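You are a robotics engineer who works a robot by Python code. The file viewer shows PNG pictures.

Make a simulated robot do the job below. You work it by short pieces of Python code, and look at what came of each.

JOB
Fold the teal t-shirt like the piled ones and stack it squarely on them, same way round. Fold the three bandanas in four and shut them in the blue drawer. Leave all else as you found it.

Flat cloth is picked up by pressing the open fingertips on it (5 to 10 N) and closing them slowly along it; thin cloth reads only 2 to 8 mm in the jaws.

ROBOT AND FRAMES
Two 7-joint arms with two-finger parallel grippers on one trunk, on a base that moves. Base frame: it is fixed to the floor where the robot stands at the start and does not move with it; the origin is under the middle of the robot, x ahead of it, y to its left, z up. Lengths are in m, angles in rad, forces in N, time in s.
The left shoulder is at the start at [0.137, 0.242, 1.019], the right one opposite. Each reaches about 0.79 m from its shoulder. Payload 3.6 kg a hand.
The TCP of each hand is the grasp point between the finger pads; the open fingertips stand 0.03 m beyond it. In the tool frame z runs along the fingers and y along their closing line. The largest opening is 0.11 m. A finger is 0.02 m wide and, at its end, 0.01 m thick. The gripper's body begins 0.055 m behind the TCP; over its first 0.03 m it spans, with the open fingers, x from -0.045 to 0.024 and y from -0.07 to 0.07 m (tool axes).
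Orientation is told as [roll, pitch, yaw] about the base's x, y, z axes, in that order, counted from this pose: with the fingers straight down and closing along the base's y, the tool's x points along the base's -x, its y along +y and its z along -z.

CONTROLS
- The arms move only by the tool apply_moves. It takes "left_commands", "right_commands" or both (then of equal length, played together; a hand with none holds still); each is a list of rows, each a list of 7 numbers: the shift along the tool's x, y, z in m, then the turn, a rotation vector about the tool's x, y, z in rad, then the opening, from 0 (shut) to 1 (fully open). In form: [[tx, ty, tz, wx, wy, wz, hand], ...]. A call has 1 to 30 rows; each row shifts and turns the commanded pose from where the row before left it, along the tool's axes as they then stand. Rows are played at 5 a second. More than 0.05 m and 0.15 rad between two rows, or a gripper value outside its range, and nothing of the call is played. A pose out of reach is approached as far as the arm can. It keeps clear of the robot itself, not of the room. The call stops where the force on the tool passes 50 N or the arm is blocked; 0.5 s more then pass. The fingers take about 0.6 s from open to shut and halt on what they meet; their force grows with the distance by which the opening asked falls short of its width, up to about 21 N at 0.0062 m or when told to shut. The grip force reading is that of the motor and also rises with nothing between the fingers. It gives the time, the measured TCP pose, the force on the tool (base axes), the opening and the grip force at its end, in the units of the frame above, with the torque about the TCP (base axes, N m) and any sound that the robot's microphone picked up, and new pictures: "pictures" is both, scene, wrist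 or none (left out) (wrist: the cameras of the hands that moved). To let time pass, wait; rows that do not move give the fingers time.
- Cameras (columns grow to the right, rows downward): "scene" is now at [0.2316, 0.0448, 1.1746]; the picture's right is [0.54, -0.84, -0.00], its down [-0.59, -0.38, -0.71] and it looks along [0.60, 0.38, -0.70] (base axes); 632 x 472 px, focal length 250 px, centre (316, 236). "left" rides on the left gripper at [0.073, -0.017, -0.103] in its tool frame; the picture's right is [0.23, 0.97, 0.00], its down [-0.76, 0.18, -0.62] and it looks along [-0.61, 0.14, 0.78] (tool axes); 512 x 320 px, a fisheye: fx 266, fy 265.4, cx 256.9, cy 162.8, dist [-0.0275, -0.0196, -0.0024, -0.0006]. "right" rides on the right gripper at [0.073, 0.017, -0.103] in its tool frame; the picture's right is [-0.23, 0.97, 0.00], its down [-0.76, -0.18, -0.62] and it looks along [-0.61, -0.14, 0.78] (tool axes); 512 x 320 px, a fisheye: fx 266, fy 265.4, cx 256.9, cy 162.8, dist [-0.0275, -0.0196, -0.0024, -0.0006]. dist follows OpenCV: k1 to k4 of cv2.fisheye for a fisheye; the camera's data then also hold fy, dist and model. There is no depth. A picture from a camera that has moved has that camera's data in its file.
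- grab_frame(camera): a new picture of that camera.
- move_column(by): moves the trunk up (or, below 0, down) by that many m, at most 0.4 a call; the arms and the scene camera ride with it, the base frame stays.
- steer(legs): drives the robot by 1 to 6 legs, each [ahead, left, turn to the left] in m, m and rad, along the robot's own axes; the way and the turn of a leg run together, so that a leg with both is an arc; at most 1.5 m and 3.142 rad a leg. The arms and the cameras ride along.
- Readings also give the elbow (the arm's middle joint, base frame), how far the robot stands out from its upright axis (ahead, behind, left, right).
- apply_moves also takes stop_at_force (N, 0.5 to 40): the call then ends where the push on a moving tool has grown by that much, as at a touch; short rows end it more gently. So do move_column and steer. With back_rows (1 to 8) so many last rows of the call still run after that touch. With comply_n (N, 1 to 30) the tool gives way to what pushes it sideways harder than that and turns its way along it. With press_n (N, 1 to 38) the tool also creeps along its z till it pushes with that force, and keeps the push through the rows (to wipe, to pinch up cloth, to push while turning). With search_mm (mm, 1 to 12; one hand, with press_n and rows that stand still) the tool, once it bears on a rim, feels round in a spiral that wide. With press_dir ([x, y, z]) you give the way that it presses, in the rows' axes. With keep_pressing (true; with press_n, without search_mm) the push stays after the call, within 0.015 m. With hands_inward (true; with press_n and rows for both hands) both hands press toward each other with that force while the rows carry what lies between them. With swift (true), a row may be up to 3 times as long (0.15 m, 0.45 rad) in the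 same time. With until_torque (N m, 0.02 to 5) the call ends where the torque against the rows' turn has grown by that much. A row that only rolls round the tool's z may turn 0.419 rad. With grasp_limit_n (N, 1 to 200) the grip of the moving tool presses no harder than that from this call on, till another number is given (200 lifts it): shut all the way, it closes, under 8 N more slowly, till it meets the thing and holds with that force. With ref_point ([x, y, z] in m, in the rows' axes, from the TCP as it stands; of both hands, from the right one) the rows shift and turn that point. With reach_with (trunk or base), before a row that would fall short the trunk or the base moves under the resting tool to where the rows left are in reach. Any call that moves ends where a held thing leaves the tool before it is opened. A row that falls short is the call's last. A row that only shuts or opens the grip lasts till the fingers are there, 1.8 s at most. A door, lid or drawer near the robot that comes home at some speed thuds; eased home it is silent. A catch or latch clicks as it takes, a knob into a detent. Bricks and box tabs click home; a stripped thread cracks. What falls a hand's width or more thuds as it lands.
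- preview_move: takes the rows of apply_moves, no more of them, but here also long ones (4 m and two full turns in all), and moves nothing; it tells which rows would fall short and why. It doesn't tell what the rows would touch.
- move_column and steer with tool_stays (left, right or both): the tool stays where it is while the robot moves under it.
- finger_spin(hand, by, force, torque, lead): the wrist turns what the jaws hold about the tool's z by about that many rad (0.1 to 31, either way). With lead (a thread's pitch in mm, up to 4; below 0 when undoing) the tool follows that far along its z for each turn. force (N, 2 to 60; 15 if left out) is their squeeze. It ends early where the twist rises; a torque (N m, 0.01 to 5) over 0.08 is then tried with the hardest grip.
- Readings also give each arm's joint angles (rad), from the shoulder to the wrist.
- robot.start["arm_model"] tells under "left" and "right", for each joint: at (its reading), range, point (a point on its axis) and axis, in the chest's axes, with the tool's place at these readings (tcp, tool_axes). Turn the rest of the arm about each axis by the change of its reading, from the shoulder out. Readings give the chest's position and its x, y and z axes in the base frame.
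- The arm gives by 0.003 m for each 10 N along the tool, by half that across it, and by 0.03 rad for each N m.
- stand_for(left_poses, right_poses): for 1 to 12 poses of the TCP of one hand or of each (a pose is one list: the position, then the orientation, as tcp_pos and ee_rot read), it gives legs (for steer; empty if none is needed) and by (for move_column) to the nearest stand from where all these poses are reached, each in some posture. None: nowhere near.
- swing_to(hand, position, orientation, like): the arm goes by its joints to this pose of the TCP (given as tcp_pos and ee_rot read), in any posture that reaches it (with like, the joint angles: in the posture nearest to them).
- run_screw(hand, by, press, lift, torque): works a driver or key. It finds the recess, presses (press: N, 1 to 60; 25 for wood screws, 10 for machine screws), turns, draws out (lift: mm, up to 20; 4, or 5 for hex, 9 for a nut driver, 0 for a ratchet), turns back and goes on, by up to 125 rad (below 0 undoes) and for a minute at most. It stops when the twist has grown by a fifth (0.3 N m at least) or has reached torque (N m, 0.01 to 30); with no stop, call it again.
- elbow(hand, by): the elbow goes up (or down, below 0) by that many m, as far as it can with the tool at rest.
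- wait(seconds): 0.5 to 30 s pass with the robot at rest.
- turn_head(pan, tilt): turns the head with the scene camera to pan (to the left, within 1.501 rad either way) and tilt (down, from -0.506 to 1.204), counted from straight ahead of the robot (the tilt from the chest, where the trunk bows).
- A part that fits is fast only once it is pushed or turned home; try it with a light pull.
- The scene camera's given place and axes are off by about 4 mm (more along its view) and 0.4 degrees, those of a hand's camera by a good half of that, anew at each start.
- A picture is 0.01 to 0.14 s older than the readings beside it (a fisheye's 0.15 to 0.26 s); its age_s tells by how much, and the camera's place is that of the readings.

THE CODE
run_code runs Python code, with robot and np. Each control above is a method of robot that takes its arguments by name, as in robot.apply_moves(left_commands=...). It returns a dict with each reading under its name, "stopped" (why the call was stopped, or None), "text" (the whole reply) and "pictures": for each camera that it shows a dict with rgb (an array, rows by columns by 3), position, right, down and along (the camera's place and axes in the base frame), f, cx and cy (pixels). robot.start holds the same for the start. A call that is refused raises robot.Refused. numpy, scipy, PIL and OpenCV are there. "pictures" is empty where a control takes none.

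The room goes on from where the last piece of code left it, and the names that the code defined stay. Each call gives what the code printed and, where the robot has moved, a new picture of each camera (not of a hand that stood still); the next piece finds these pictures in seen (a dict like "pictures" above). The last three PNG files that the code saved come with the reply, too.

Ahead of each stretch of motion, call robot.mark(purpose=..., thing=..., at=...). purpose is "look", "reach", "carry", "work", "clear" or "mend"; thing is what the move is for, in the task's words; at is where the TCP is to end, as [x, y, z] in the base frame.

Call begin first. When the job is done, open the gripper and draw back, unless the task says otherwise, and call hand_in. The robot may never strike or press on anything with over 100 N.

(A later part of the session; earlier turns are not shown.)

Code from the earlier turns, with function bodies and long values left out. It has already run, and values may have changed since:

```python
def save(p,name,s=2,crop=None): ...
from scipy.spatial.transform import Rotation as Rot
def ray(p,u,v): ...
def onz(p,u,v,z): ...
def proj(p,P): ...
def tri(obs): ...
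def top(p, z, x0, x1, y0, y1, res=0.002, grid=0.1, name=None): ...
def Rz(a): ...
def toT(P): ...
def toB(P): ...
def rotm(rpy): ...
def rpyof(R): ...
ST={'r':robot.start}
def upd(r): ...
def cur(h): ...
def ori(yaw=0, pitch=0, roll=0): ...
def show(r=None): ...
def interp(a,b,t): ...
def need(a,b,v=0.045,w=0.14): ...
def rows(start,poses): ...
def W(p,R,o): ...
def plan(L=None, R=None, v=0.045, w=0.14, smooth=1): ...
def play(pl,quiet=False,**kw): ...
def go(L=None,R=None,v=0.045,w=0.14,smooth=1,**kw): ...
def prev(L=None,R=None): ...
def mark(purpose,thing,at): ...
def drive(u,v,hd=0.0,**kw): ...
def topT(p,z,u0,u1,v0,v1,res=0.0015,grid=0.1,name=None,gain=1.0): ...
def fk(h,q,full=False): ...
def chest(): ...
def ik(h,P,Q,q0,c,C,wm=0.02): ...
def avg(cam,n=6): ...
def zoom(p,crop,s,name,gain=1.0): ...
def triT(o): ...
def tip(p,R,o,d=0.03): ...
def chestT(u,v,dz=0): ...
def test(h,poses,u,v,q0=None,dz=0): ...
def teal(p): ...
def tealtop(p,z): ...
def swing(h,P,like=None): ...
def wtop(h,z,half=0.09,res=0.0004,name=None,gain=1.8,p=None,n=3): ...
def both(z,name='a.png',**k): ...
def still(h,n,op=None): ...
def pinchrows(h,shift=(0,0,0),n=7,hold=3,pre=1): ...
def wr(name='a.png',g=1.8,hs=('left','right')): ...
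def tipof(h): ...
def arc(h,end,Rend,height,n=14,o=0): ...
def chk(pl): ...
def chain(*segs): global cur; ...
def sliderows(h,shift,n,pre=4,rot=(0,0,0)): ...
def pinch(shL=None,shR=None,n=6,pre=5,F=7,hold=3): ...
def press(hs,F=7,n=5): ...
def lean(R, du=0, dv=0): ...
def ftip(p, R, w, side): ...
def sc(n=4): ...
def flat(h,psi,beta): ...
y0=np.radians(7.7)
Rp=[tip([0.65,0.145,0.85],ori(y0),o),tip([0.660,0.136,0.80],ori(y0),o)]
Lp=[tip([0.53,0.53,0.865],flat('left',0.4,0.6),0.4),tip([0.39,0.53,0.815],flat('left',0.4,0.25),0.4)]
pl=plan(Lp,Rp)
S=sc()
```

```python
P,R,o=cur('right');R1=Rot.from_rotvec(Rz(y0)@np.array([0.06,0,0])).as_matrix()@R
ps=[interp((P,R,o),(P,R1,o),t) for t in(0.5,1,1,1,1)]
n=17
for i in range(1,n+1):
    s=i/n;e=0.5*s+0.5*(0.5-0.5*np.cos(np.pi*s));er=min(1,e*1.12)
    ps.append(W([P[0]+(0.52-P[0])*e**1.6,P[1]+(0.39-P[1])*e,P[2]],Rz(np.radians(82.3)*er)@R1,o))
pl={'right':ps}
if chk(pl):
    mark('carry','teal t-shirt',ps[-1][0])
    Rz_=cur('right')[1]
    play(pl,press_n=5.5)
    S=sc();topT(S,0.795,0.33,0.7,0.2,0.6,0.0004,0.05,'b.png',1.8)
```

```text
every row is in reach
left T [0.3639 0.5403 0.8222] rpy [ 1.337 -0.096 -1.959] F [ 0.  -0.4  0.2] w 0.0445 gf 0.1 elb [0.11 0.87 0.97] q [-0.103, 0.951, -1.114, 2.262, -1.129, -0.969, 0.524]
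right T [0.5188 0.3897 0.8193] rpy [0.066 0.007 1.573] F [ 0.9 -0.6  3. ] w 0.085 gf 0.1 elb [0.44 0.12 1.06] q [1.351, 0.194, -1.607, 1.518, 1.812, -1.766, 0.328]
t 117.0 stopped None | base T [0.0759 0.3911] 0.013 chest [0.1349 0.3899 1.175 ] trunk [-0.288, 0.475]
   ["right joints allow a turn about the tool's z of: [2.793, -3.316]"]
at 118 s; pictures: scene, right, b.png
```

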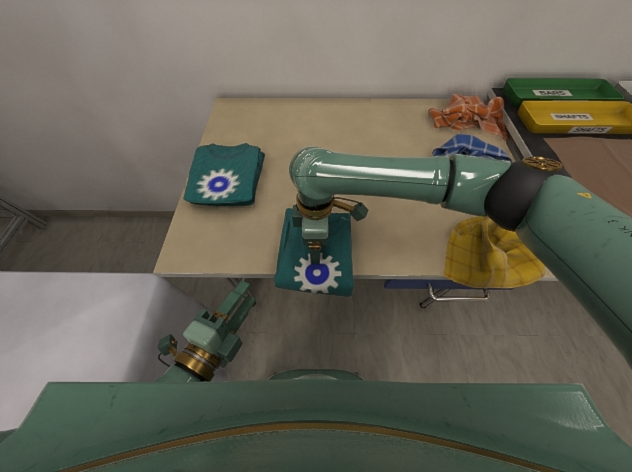

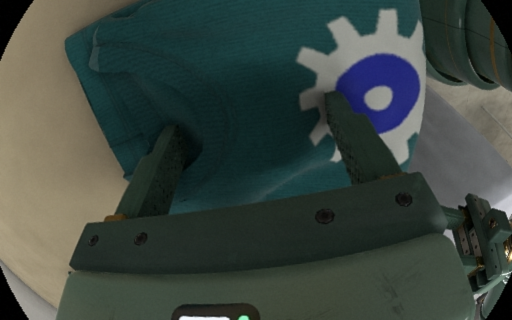

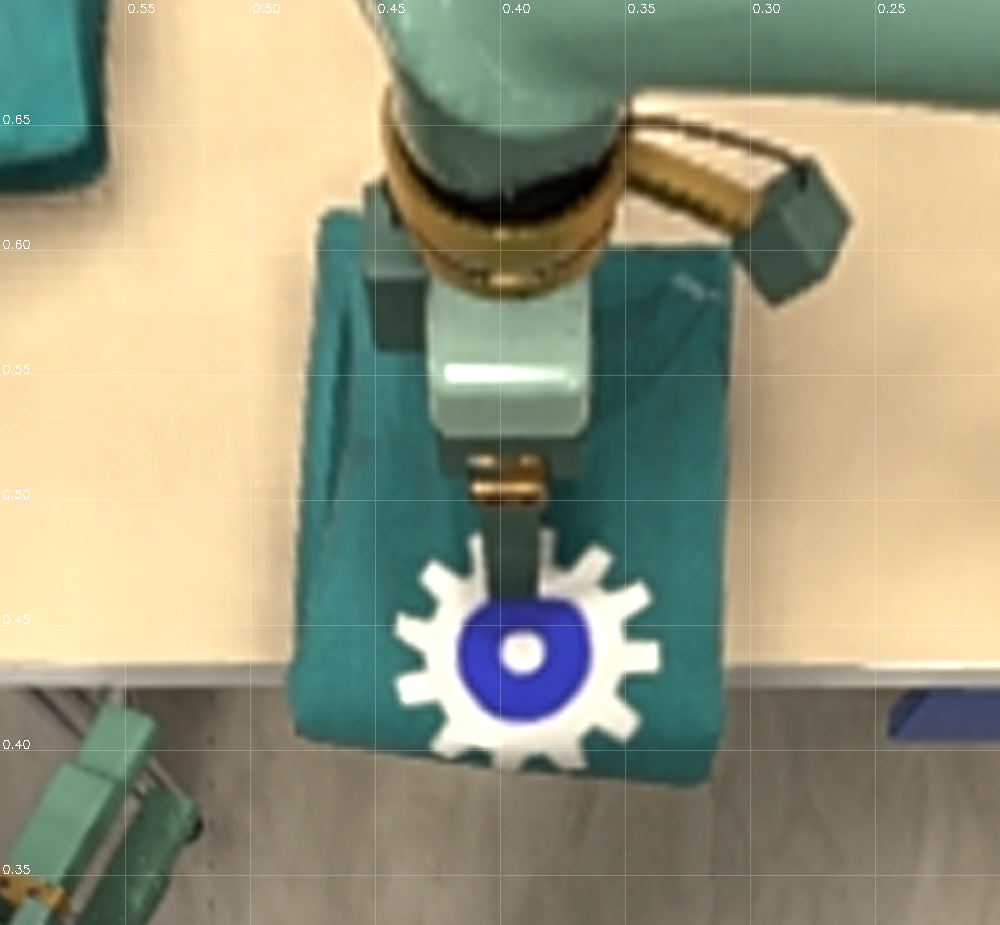

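```python
r=upd(robot.apply_moves(right_commands=sliderows('right',(-0.013,0,0),3,0,rot=(0,0,0.05)),press_n=5))
Lp=[tip([0.36,0.49,0.80],flat('left',0.4,0.2),0.55),tip([0.375,0.475,0.793],flat('left',0.4,0.15),0.55)]
mark('reach','teal t-shirt',Lp[-1][0]);go(Lp,v=0.03)
Lw=avg('left');save(np.clip(np.rot90(Lw['rgb'],1)*2.0,0,255),'a.png',2)
S=sc();topT(S,0.795,0.33,0.7,0.2,0.6,0.0004,0.05,'b.png',1.8);
```

```text
left T [0.3478 0.4872 0.7965] rpy [ 1.433 -0.058 -1.964] F [-0.2 -0.1  0.2] w 0.0605 gf 0.0 elb [0.1  0.82 0.93] q [-0.101, 0.731, -1.189, 2.07, -1.342, -1.018, 0.565]
right T [0.506  0.3905 0.8183] rpy [0.061 0.005 1.625] F [1.2 0.3 4.2] w 0.085 gf 0.1 elb [0.44 0.12 1.05] q [1.346, 0.204, -1.62, 1.571, 1.798, -1.77, 0.323]
t 124.2 stopped None | base T [0.0759 0.3911] 0.013 chest [0.1348 0.39   1.175 ] trunk [-0.288, 0.475]
   ["left joints allow a turn about the tool's z of: [3.665, -2.443]"]
at 124 s; pictures: scene, right, left, a.png, b.png
```

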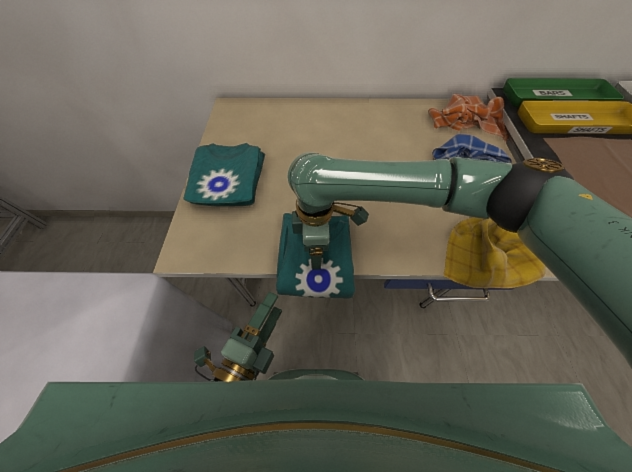

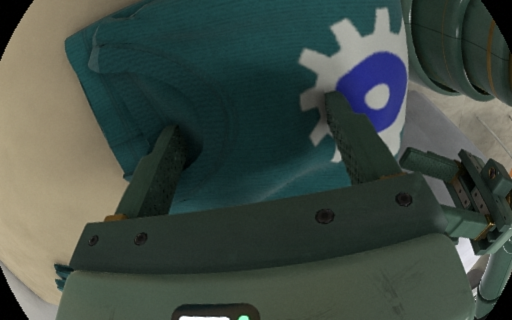

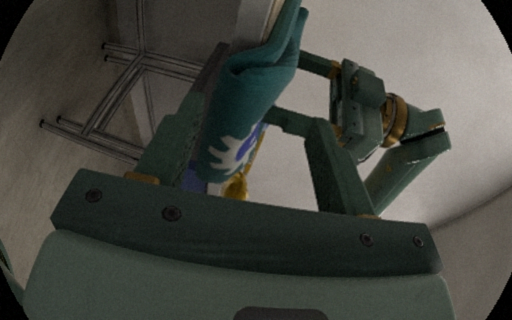

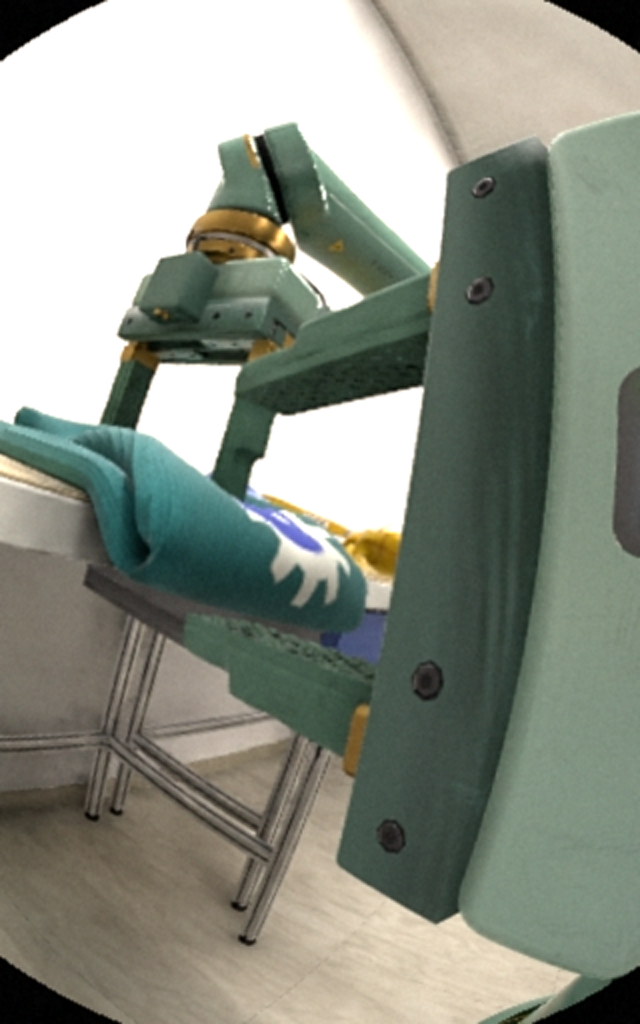

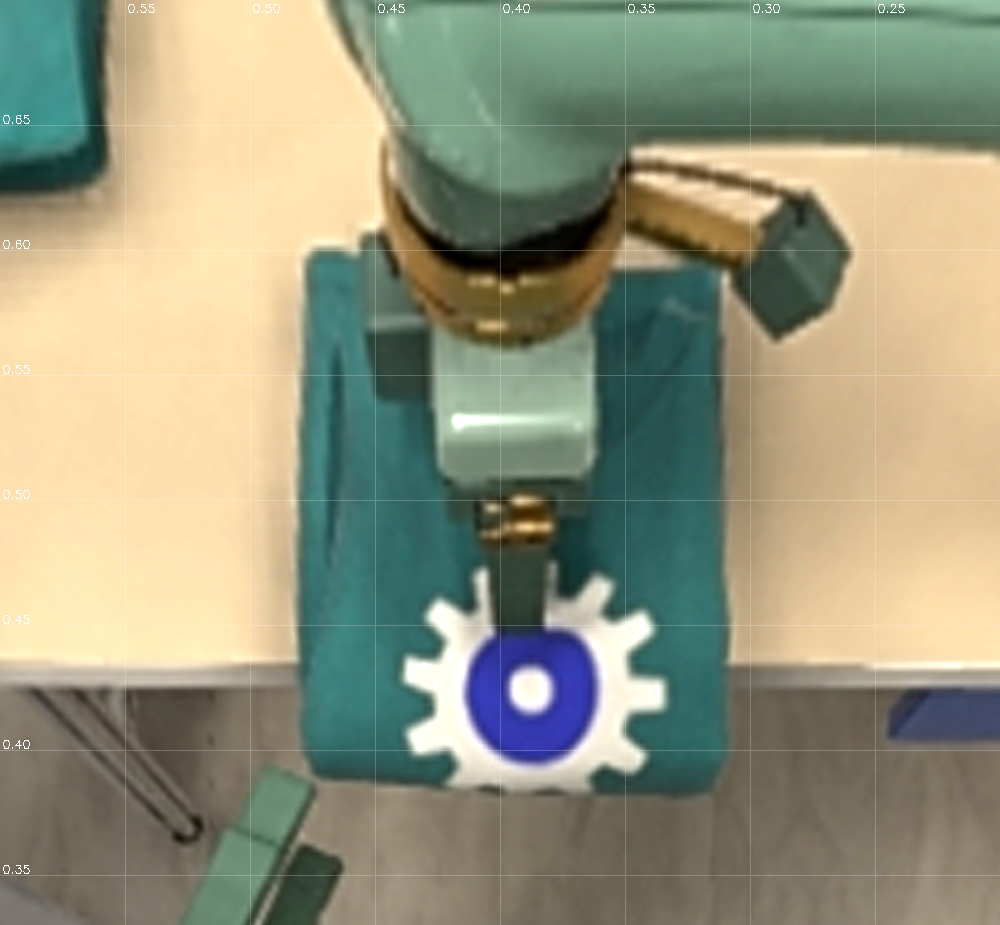

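```python
print(triT([(Lw,221,70),(S,278,294.5)]))
FL=flat('left',0.4,0.15);FR=flat('right',0.4,0.15)
Lp=[tip([0.385,0.47,0.778],FL,0.74),tip([0.426,0.452,0.778],FL,0.74)]
Lc=[tip([0.428,0.451,0.786],FL,0.35),tip([0.430,0.451,0.792],FL,0.0)]
pl=chain((Lp,None,0.015),(Lc,None,0.003));pl['left']+=[pl['left'][-1]]*2
play(pl)
Lw=avg('left');save(np.clip(np.rot90(Lw['rgb'],1)*2.0,0,255),'a.png',2)
```

```text
(array([0.3991, 0.4796, 0.7617]), [0.002, 0.002])
left T [0.4024 0.4633 0.7959] rpy [ 1.43  -0.056 -1.973] F [-0.1 -0.6  0. ] w 0.0088 gf 19.8 elb [0.13 0.8  0.91] q [0.031, 0.642, -1.161, 2.023, -1.192, -0.925, 0.429]
right T [0.5054 0.3906 0.8189] rpy [0.059 0.005 1.626] F [1.1 0.3 3.4] w 0.0849 gf 0.0 elb [0.44 0.12 1.05] q [1.349, 0.204, -1.62, 1.578, 1.801, -1.772, 0.33]
t 127.3 stopped None | base T [0.0759 0.3911] 0.013 chest [0.1349 0.39   1.174 ] trunk [-0.288, 0.475]
   ["left joints allow a turn about the tool's z of: [4.538, -2.618]"]
at 128 s; pictures: scene, left, a.png
```

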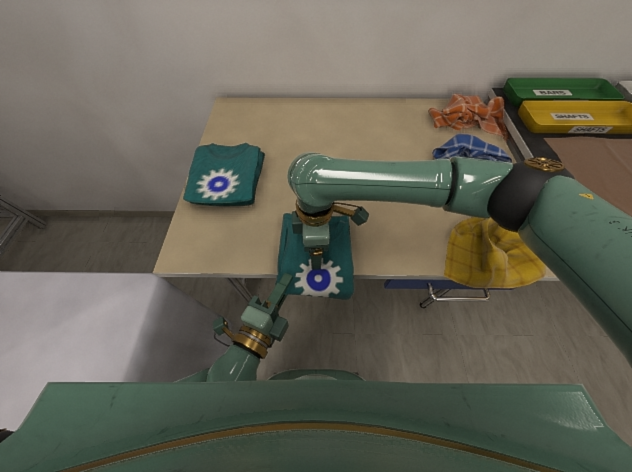

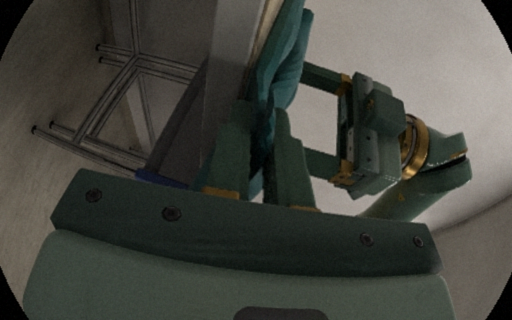

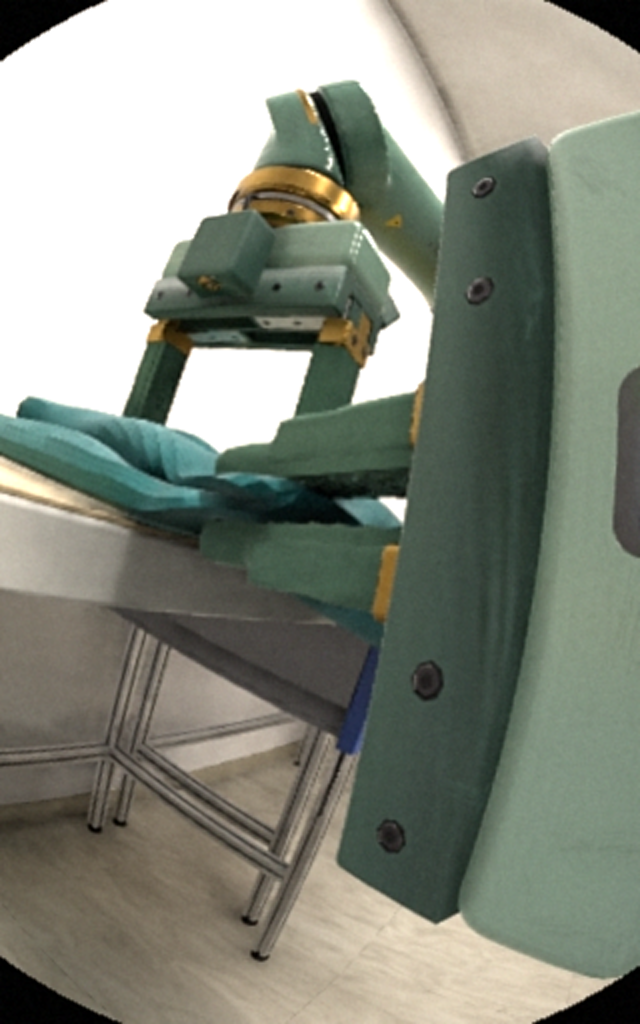

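```python
a=tipof('right')
Rp=[tip(a+[0,-0.005,0.04],cur('right')[1],0.7),tip([0.51,0.29,0.875],flat('right',0.4,0.7),0.5),tip([0.40,0.285,0.83],flat('right',0.4,0.25),0.5),tip([0.368,0.31,0.774],FR,0.76)]
Ri=[tip([0.426,0.337,0.774],FR,0.76)]
Rc=[tip([0.428,0.338,0.785],FR,0.35),tip([0.430,0.338,0.792],FR,0.0)]
pl=chain((None,Rp,0.04),(None,Ri,0.015))
if chk(pl):
    mark('reach','teal t-shirt',Rc[-1][0]);play(pl)
    Rw=avg('right');save(np.clip(np.rot90(Rw['rgb'],-1)*2.0,0,255),'a.png',2)
```

```text
every row is in reach
left T [0.4024 0.4632 0.7958] rpy [ 1.43  -0.056 -1.973] F [ 0.  -0.4  0. ] w 0.0088 gf 19.8 elb [0.13 0.8  0.91] q [0.031, 0.641, -1.161, 2.021, -1.194, -0.925, 0.429]
right T [0.3991 0.3258 0.7772] rpy [-1.428 -0.059  1.963] F [-0.  -0.1  0.3] w 0.0837 gf 0.1 elb [ 0.26 -0.01  0.92] q [0.574, 0.623, -1.845, 1.941, -0.799, -1.539, 0.803]
t 132.8 stopped None | base T [0.0759 0.3911] 0.013 chest [0.1349 0.39   1.1743] trunk [-0.287, 0.476]
   ["right joints allow a turn about the tool's z of: [2.443, -4.538]"]
at 133 s; pictures: scene, right, a.png
```

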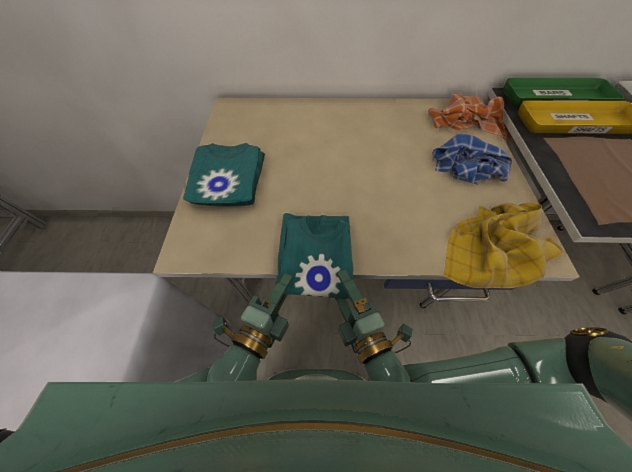

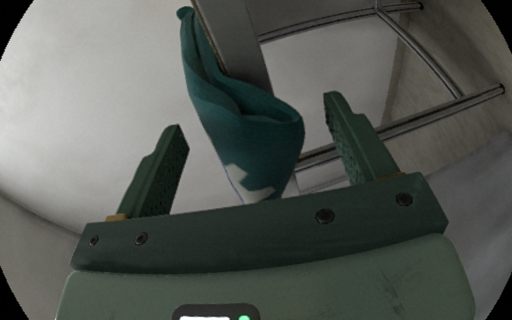

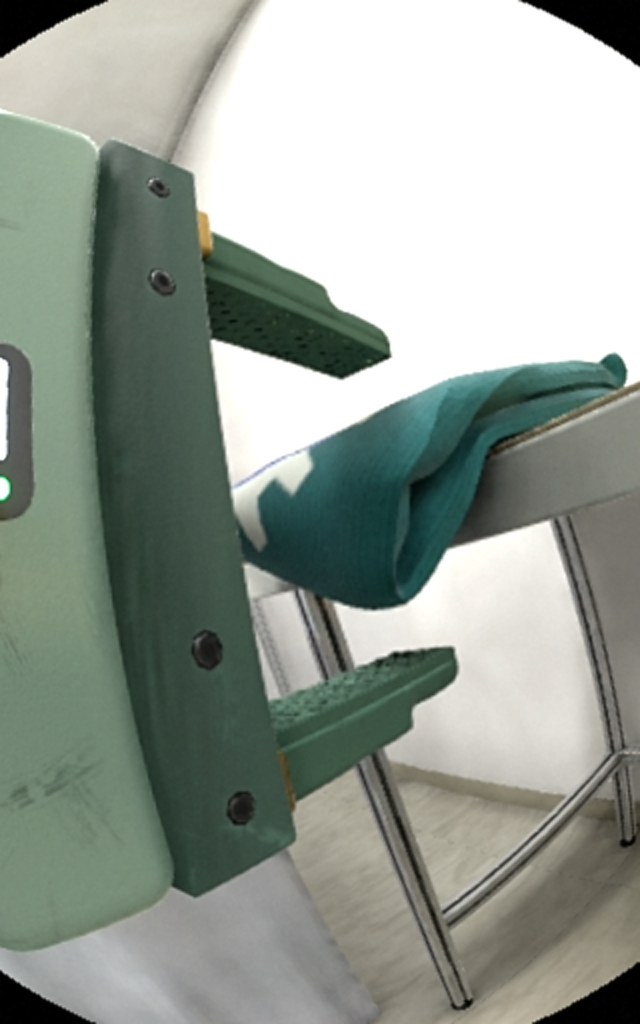

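```python
pl=chain((None,Rc,0.003));pl['right']+=[pl['right'][-1]]*2
play(pl)
Rw=avg('right');save(np.clip(np.rot90(Rw['rgb'],-1)*2.0,0,255),'a.png',1.5)
S=sc();topT(S,0.795,0.33,0.7,0.2,0.6,0.0004,0.05,'b.png',1.8);
```

```text
left T [0.4024 0.4632 0.7958] rpy [ 1.43  -0.056 -1.973] F [ 0.2 -0.6  0. ] w 0.0088 gf 19.6 elb [0.13 0.8  0.91] q [0.031, 0.641, -1.161, 2.021, -1.192, -0.925, 0.429]
right T [0.4026 0.3262 0.796 ] rpy [-1.433 -0.058  1.962] F [-0.   0.3  0.3] w 0.0088 gf 21.1 elb [ 0.27 -0.01  0.93] q [0.607, 0.639, -1.854, 2.009, -0.761, -1.559, 0.763]
t 135.0 stopped None | base T [0.0759 0.3911] 0.013 chest [0.1349 0.3899 1.1743] trunk [-0.287, 0.476]
   ["right joints allow a turn about the tool's z of: [2.618, -4.538]"]
at 135 s; pictures: scene, right, a.png, b.png
```

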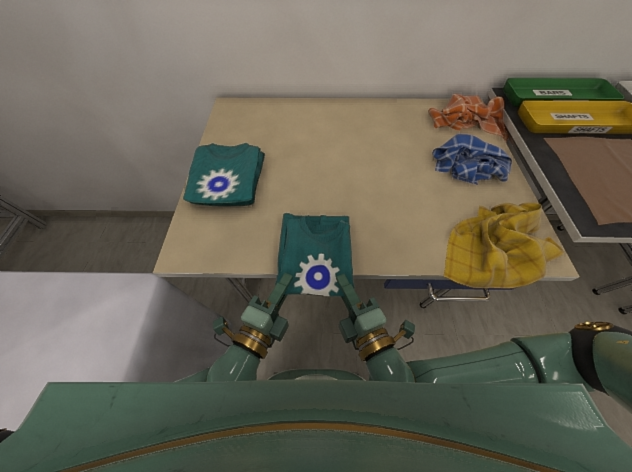

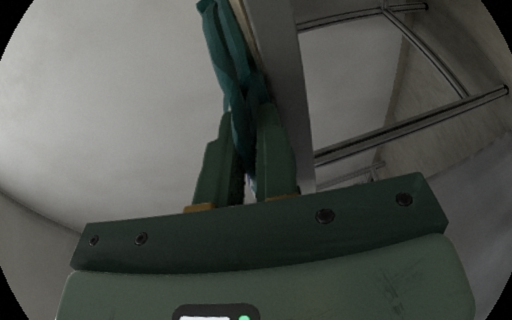

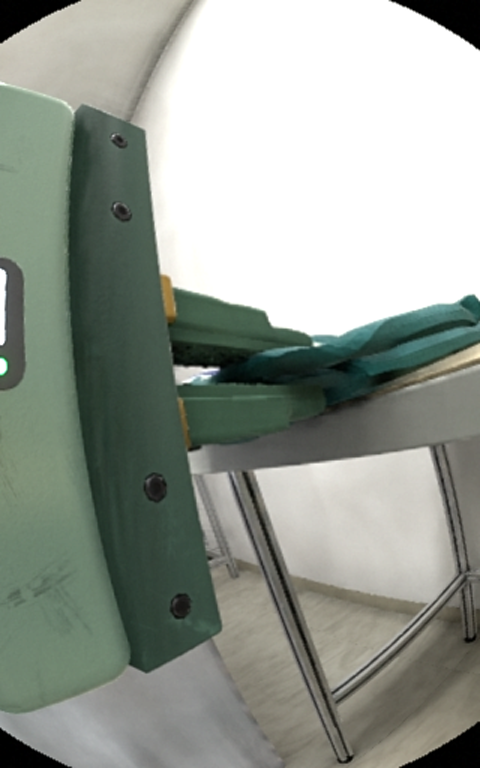

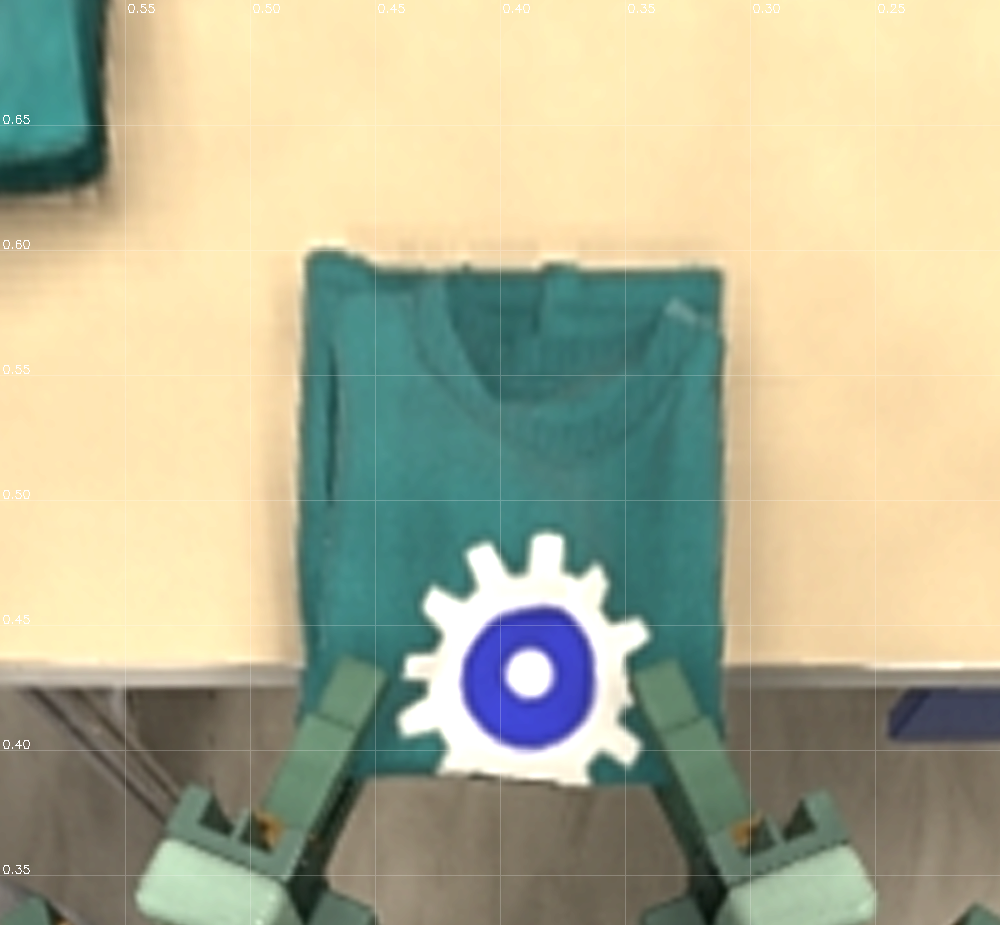

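```python
def two(u,v,z,b,o=0,hw=0.0565,yaw=0):
    Q=Rz(yaw);d=Q@np.array([0,hw,0])
    return tip(np.array([u,v,z])+d,Q@flat('left',0.4,b),o),tip(np.array([u,v,z])-d,Q@flat('right',0.4,b),o)
def twos(lst): 
    x=[two(*a) for a in lst];return [a[0] for a in x],[a[1] for a in x]
Lp,Rp=twos([(0.445,0.3945,0.84,0.25),(0.50,0.3945,0.93,0.6),(0.565,0.3945,1.0,1.0),(0.59,0.41,1.035,1.1)])
pl=plan(Lp,Rp,v=0.03)
if chk(pl):
    mark('carry','teal t-shirt',[0.63,0.703,0.85]);play(pl)
    if not ST['r']['stopped']:
        drive(0.22,0.43)
        Lw=avg('left');Rw=avg('right');save(np.clip(np.hstack([np.rot90(Lw['rgb'],2),np.rot90(Rw['rgb'],2)])*2.0,0,255),'a.png',1.3)
        S=sc();save(np.clip(S['rgb']*1.5,0,255),'b.png',2)
```

```text
every row is in reach
left T [0.5769 0.4793 1.0608] rpy [ 0.513 -0.352 -1.764] F [ 0.   0.  -0.1] w 0.0085 gf 19.1 elb [0.4  0.73 1.01] q [1.073, 0.377, -0.593, 2.08, 1.787, -2.321, 0.257]
right T [0.5764 0.3419 1.0607] rpy [-0.51  -0.354  1.768] F [-0.1 -0.1  0.1] w 0.0084 gf 20.5 elb [0.43 0.01 1.12] q [1.482, 0.567, -1.129, 2.042, 1.679, -1.735, 0.237]
t 137.9 stopped None | base T [0.0759 0.3911] 0.013 chest [0.1349 0.3898 1.1743] trunk [-0.287, 0.476]
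   ["left joints allow a turn about the tool's z of: [3.491, -2.793]", "right joints allow a turn about the tool's z of: [2.793, -3.316]"]
left T [0.7223 0.5089 1.06  ] rpy [ 0.506 -0.354 -1.774] F [ 0.3 -0.1 -0.2] w 0.0085 gf 18.5 elb [0.55 0.77 1.01] q [1.079, 0.377, -0.597, 2.075, 1.794, -2.321, 0.26]
right T [0.7197 0.372  1.0599] rpy [-0.51  -0.354  1.755] F [0.1 0.1 0.1] w 0.0084 gf 21.1 elb [0.57 0.04 1.11] q [1.482, 0.567, -1.131, 2.044, 1.677, -1.735, 0.237]
t 140.9 stopped None | base T [0.2193 0.4277] -0.012 chest [0.2794 0.4262 1.1742] trunk [-0.288, 0.476]
at 142 s; pictures: scene, right, left, a.png, b.png
```

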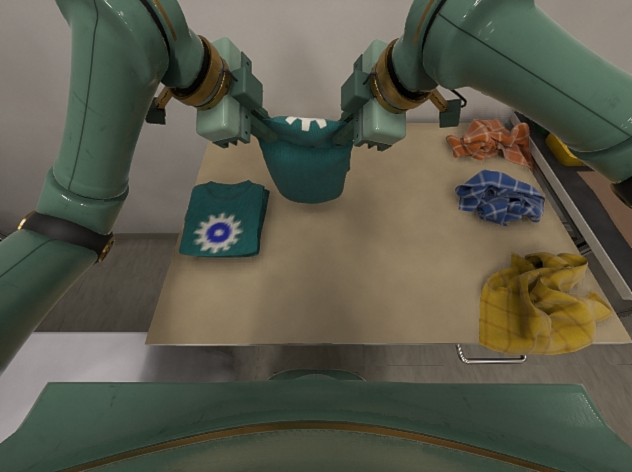

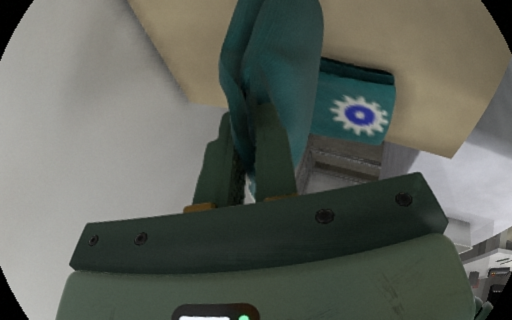

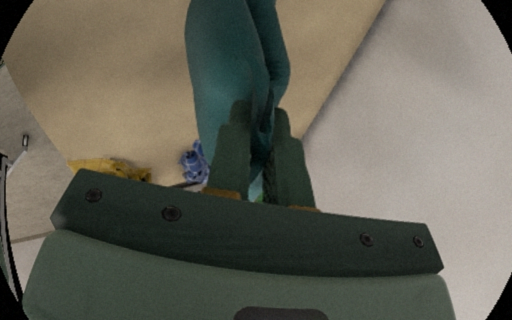

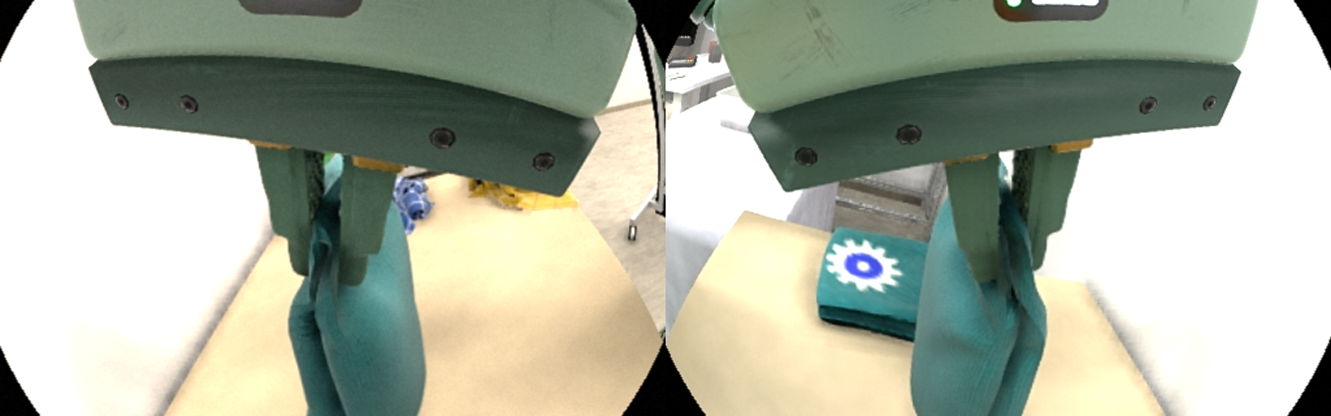

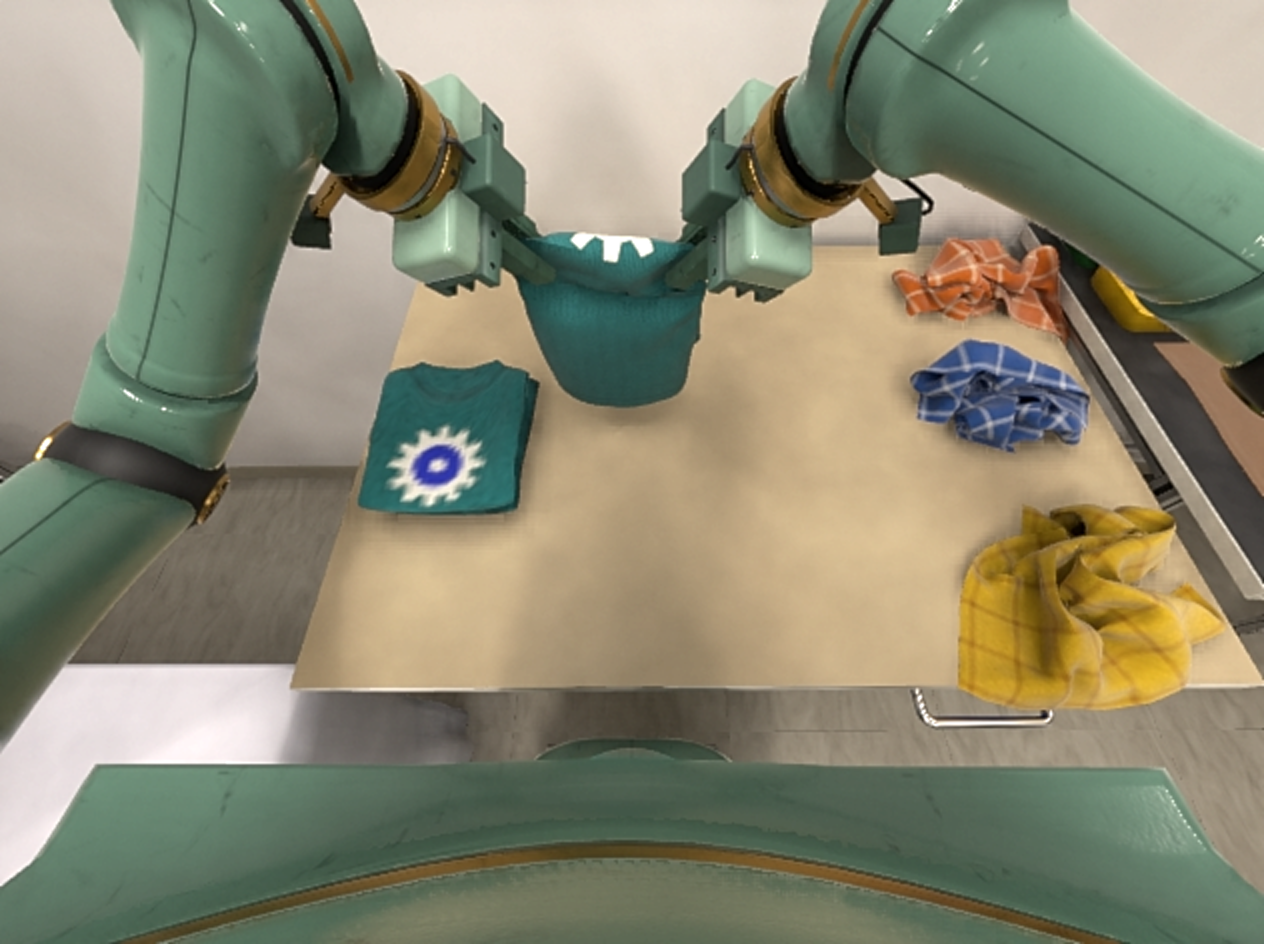

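```python
for z in(0.865,0.875):
    print(z,[toT(onz(S,u_,v_,z)).round(3) for u_,v_ in((281,195),(295,201),(311,203),(328,201),(342,194))])
print(tipof('left'),tipof('right'))
topT(S,0.82,0.55,0.9,0.5,0.82,0.0004,0.05,'b.png',1.6);zoom(S,(245,105,370,215),8,'a.png',2.2)
```

```text
0.865 [array([0.746, 0.504, 0.865]), array([0.728, 0.471, 0.865]), array([0.722, 0.435, 0.865]), array([0.728, 0.396, 0.865]), array([0.748, 0.363, 0.865])]
0.875 [array([0.738, 0.503, 0.875]), array([0.721, 0.47 , 0.875]), array([0.715, 0.435, 0.875]), array([0.72 , 0.397, 0.875]), array([0.74 , 0.364, 0.875])]
[0.7347 0.4971 1.0354] [0.7325 0.3836 1.0353]
at 142 s; pictures: b.png, a.png
```

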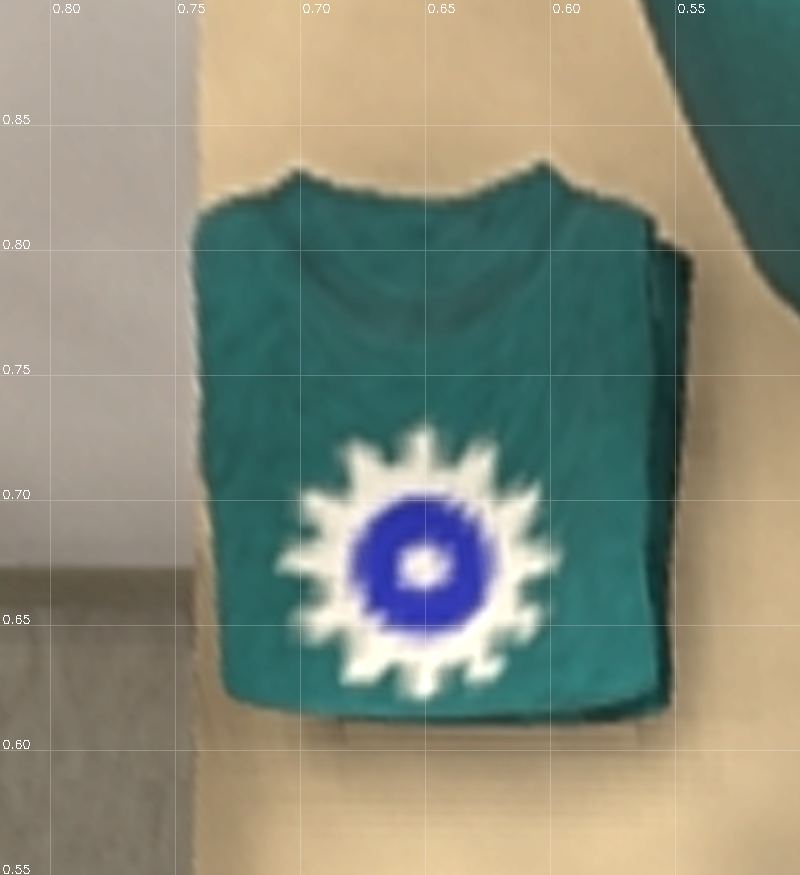

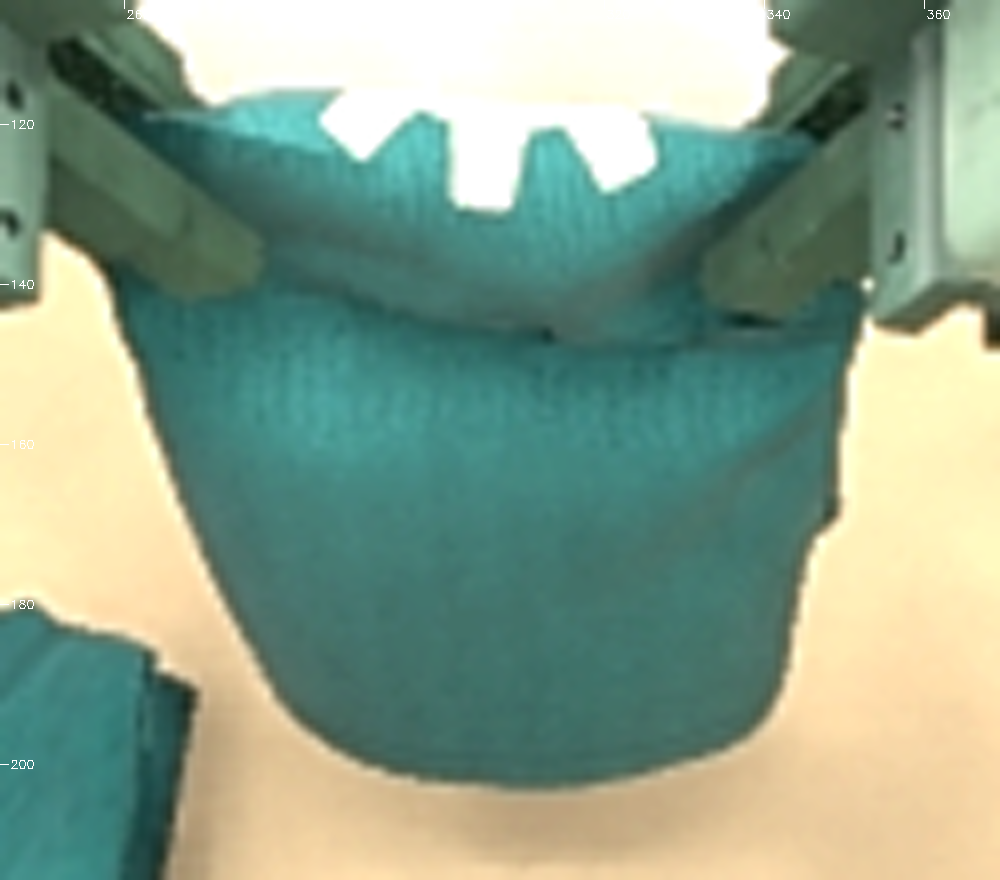

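```python
vc=0.652
Lp,Rp=twos([(0.825,vc-0.02,1.03,1.1),(0.838,vc,1.005,1.1)])
Lq,Rq=twos([(0.828,vc,0.986,1.1),(0.79,vc,0.975,1.0),(0.745,vc,0.955,0.85)])
pl=chain((Lp,Rp,0.03),(Lq,Rq,0.014))
if chk(pl):
    play(pl)
    Lw=avg('left');Rw=avg('right');save(np.clip(np.hstack([np.rot90(Lw['rgb'],2),np.rot90(Rw['rgb'],2)])*2.0,0,255),'a.png',1.3)
    S=sc();zoom(S,(120,110,330,290),5,'b.png',2.0)
```

```text
every row is in reach
left T [0.7271 0.7198 0.9765] rpy [ 0.757 -0.293 -1.846] F [ 0.1 -0.1 -0.1] w 0.0085 gf 18.9 elb [0.4  0.81 0.91] q [0.428, 0.442, 0.19, 2.131, 1.566, -2.046, -0.757]
right T [0.7266 0.5842 0.9759] rpy [-0.759 -0.3    1.842] F [0.  0.2 0. ] w 0.0084 gf 21.0 elb [0.59 0.22 1.07] q [1.367, -0.044, -1.407, 1.616, 0.99, -1.574, 0.356]
t 147.5 stopped None | base T [0.2193 0.4277] -0.012 chest [0.2791 0.4264 1.1741] trunk [-0.288, 0.476]
   ["left joints allow a turn about the tool's z of: [2.094, -3.665]", "right joints allow a turn about the tool's z of: [2.443, -4.014]"]
at 148 s; pictures: scene, right, left, a.png, b.png
```

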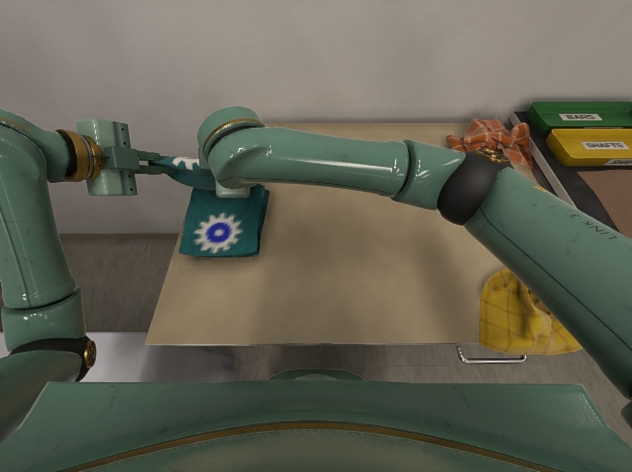

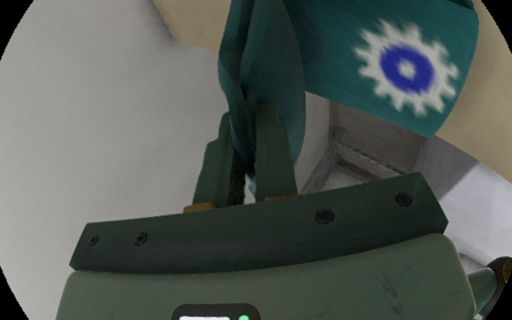

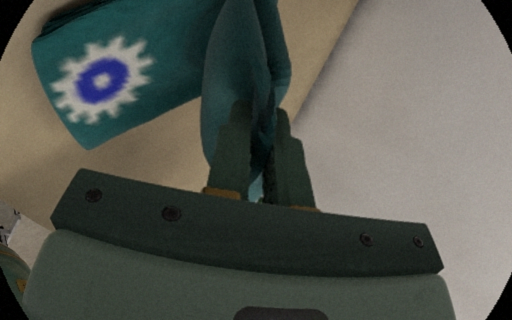

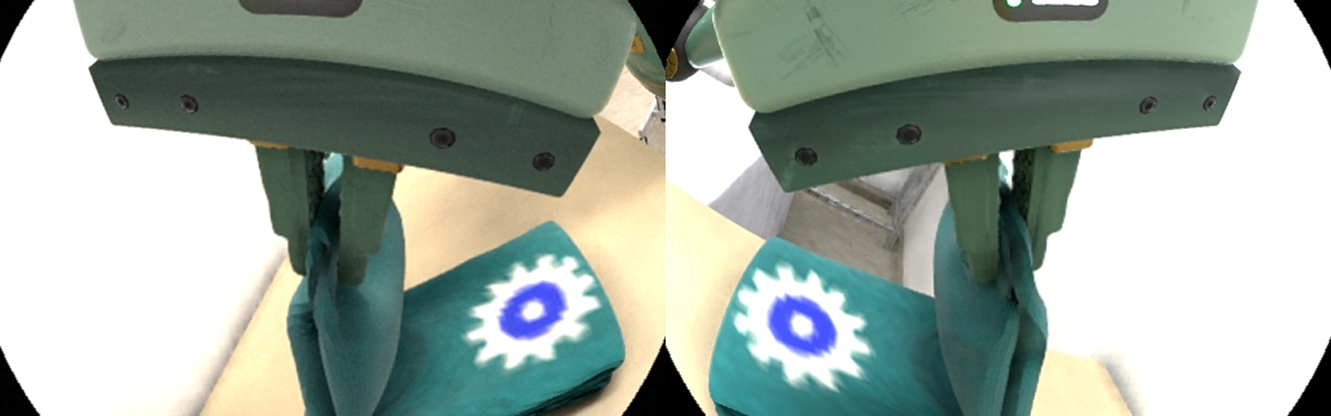

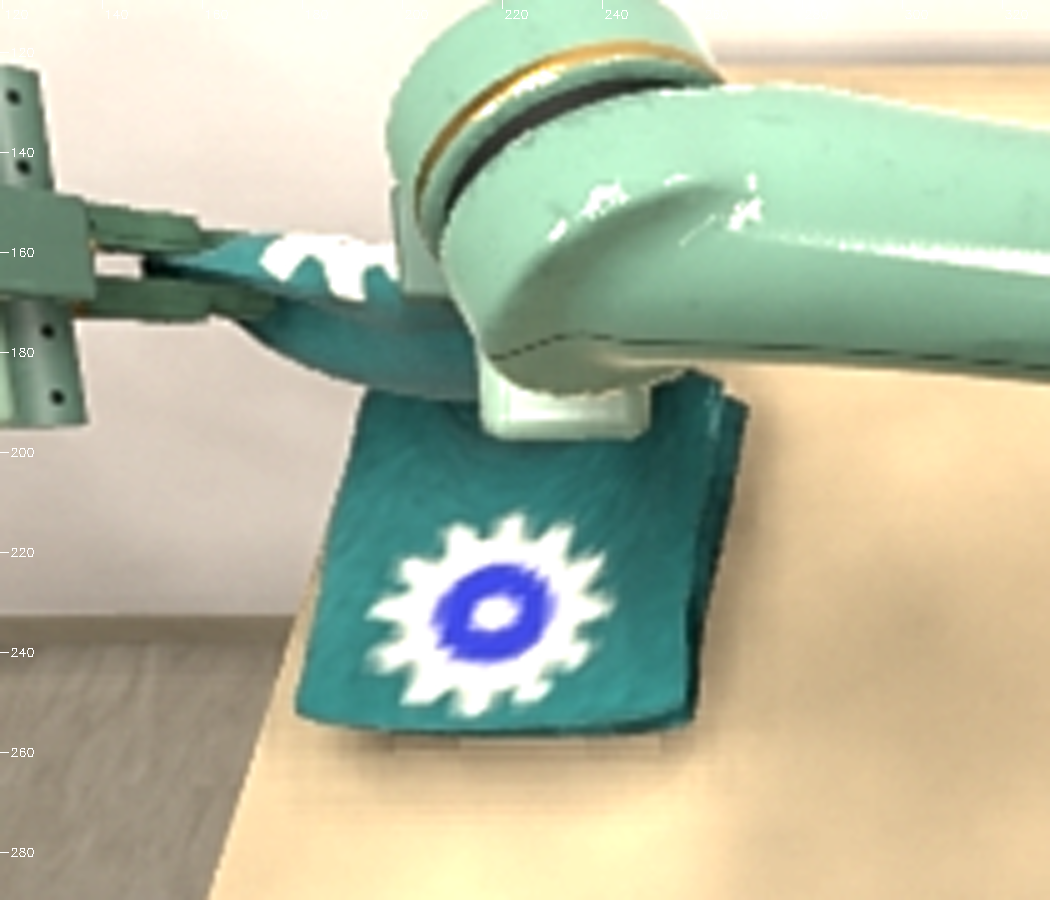

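```python
r=upd(robot.elbow(hand='left',by=0.12));show()
Lq,Rq=twos([(0.708,vc,0.918,0.7),(0.677,vc,0.875,0.55),(0.663,vc,0.842,0.5)])
pl=plan(Lq,Rq,v=0.016)
if chk(pl):
    play(pl)
    Lw=avg('left');Rw=avg('right');save(np.clip(np.hstack([np.rot90(Lw['rgb'],1),np.rot90(Rw['rgb'],-1)])*2.0,0,255),'a.png',1.6)
    S=sc();topT(S,0.835,0.55,0.9,0.5,0.82,0.0004,0.05,'b.png',1.6)
```

```text
left T [0.7266 0.7194 0.9759] rpy [ 0.763 -0.298 -1.844] F [ 0.2 -0.6  0. ] w 0.0085 gf 18.8 elb [0.37 0.93 1.02] q [0.428, 1.051, -0.215, 2.135, 1.489, -1.29, -0.728]
right T [0.7264 0.5844 0.9759] rpy [-0.759 -0.3    1.842] F [0.3 0.1 0.1] w 0.0084 gf 20.9 elb [0.59 0.22 1.07] q [1.367, -0.044, -1.408, 1.614, 0.988, -1.571, 0.354]
t 148.9 stopped None | base T [0.2193 0.4277] -0.012 chest [0.2787 0.4265 1.1748] trunk [-0.288, 0.476]
every row is in reach
left T [0.6385 0.7205 0.8548] rpy [ 1.105 -0.187 -1.928] F [ 0.3 -0.7  0.4] w 0.0084 gf 18.9 elb [0.21 0.89 0.97] q [-0.384, 0.784, 0.063, 2.211, 0.915, -0.506, -1.342]
right T [0.6391 0.5832 0.8548] rpy [-1.107 -0.185  1.929] F [0.5 0.4 0.3] w 0.0084 gf 20.7 elb [0.54 0.23 0.98] q [1.096, -0.056, -1.813, 1.693, 0.288, -1.653, 0.709]
t 151.8 stopped None | base T [0.2193 0.4277] -0.012 chest [0.2786 0.4266 1.1739] trunk [-0.288, 0.476]
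   ["left joints allow a turn about the tool's z of: [3.665, -4.712]", "right joints allow a turn about the tool's z of: [2.443, -4.363]"]
at 152 s; pictures: scene, right, left, a.png, b.png
```

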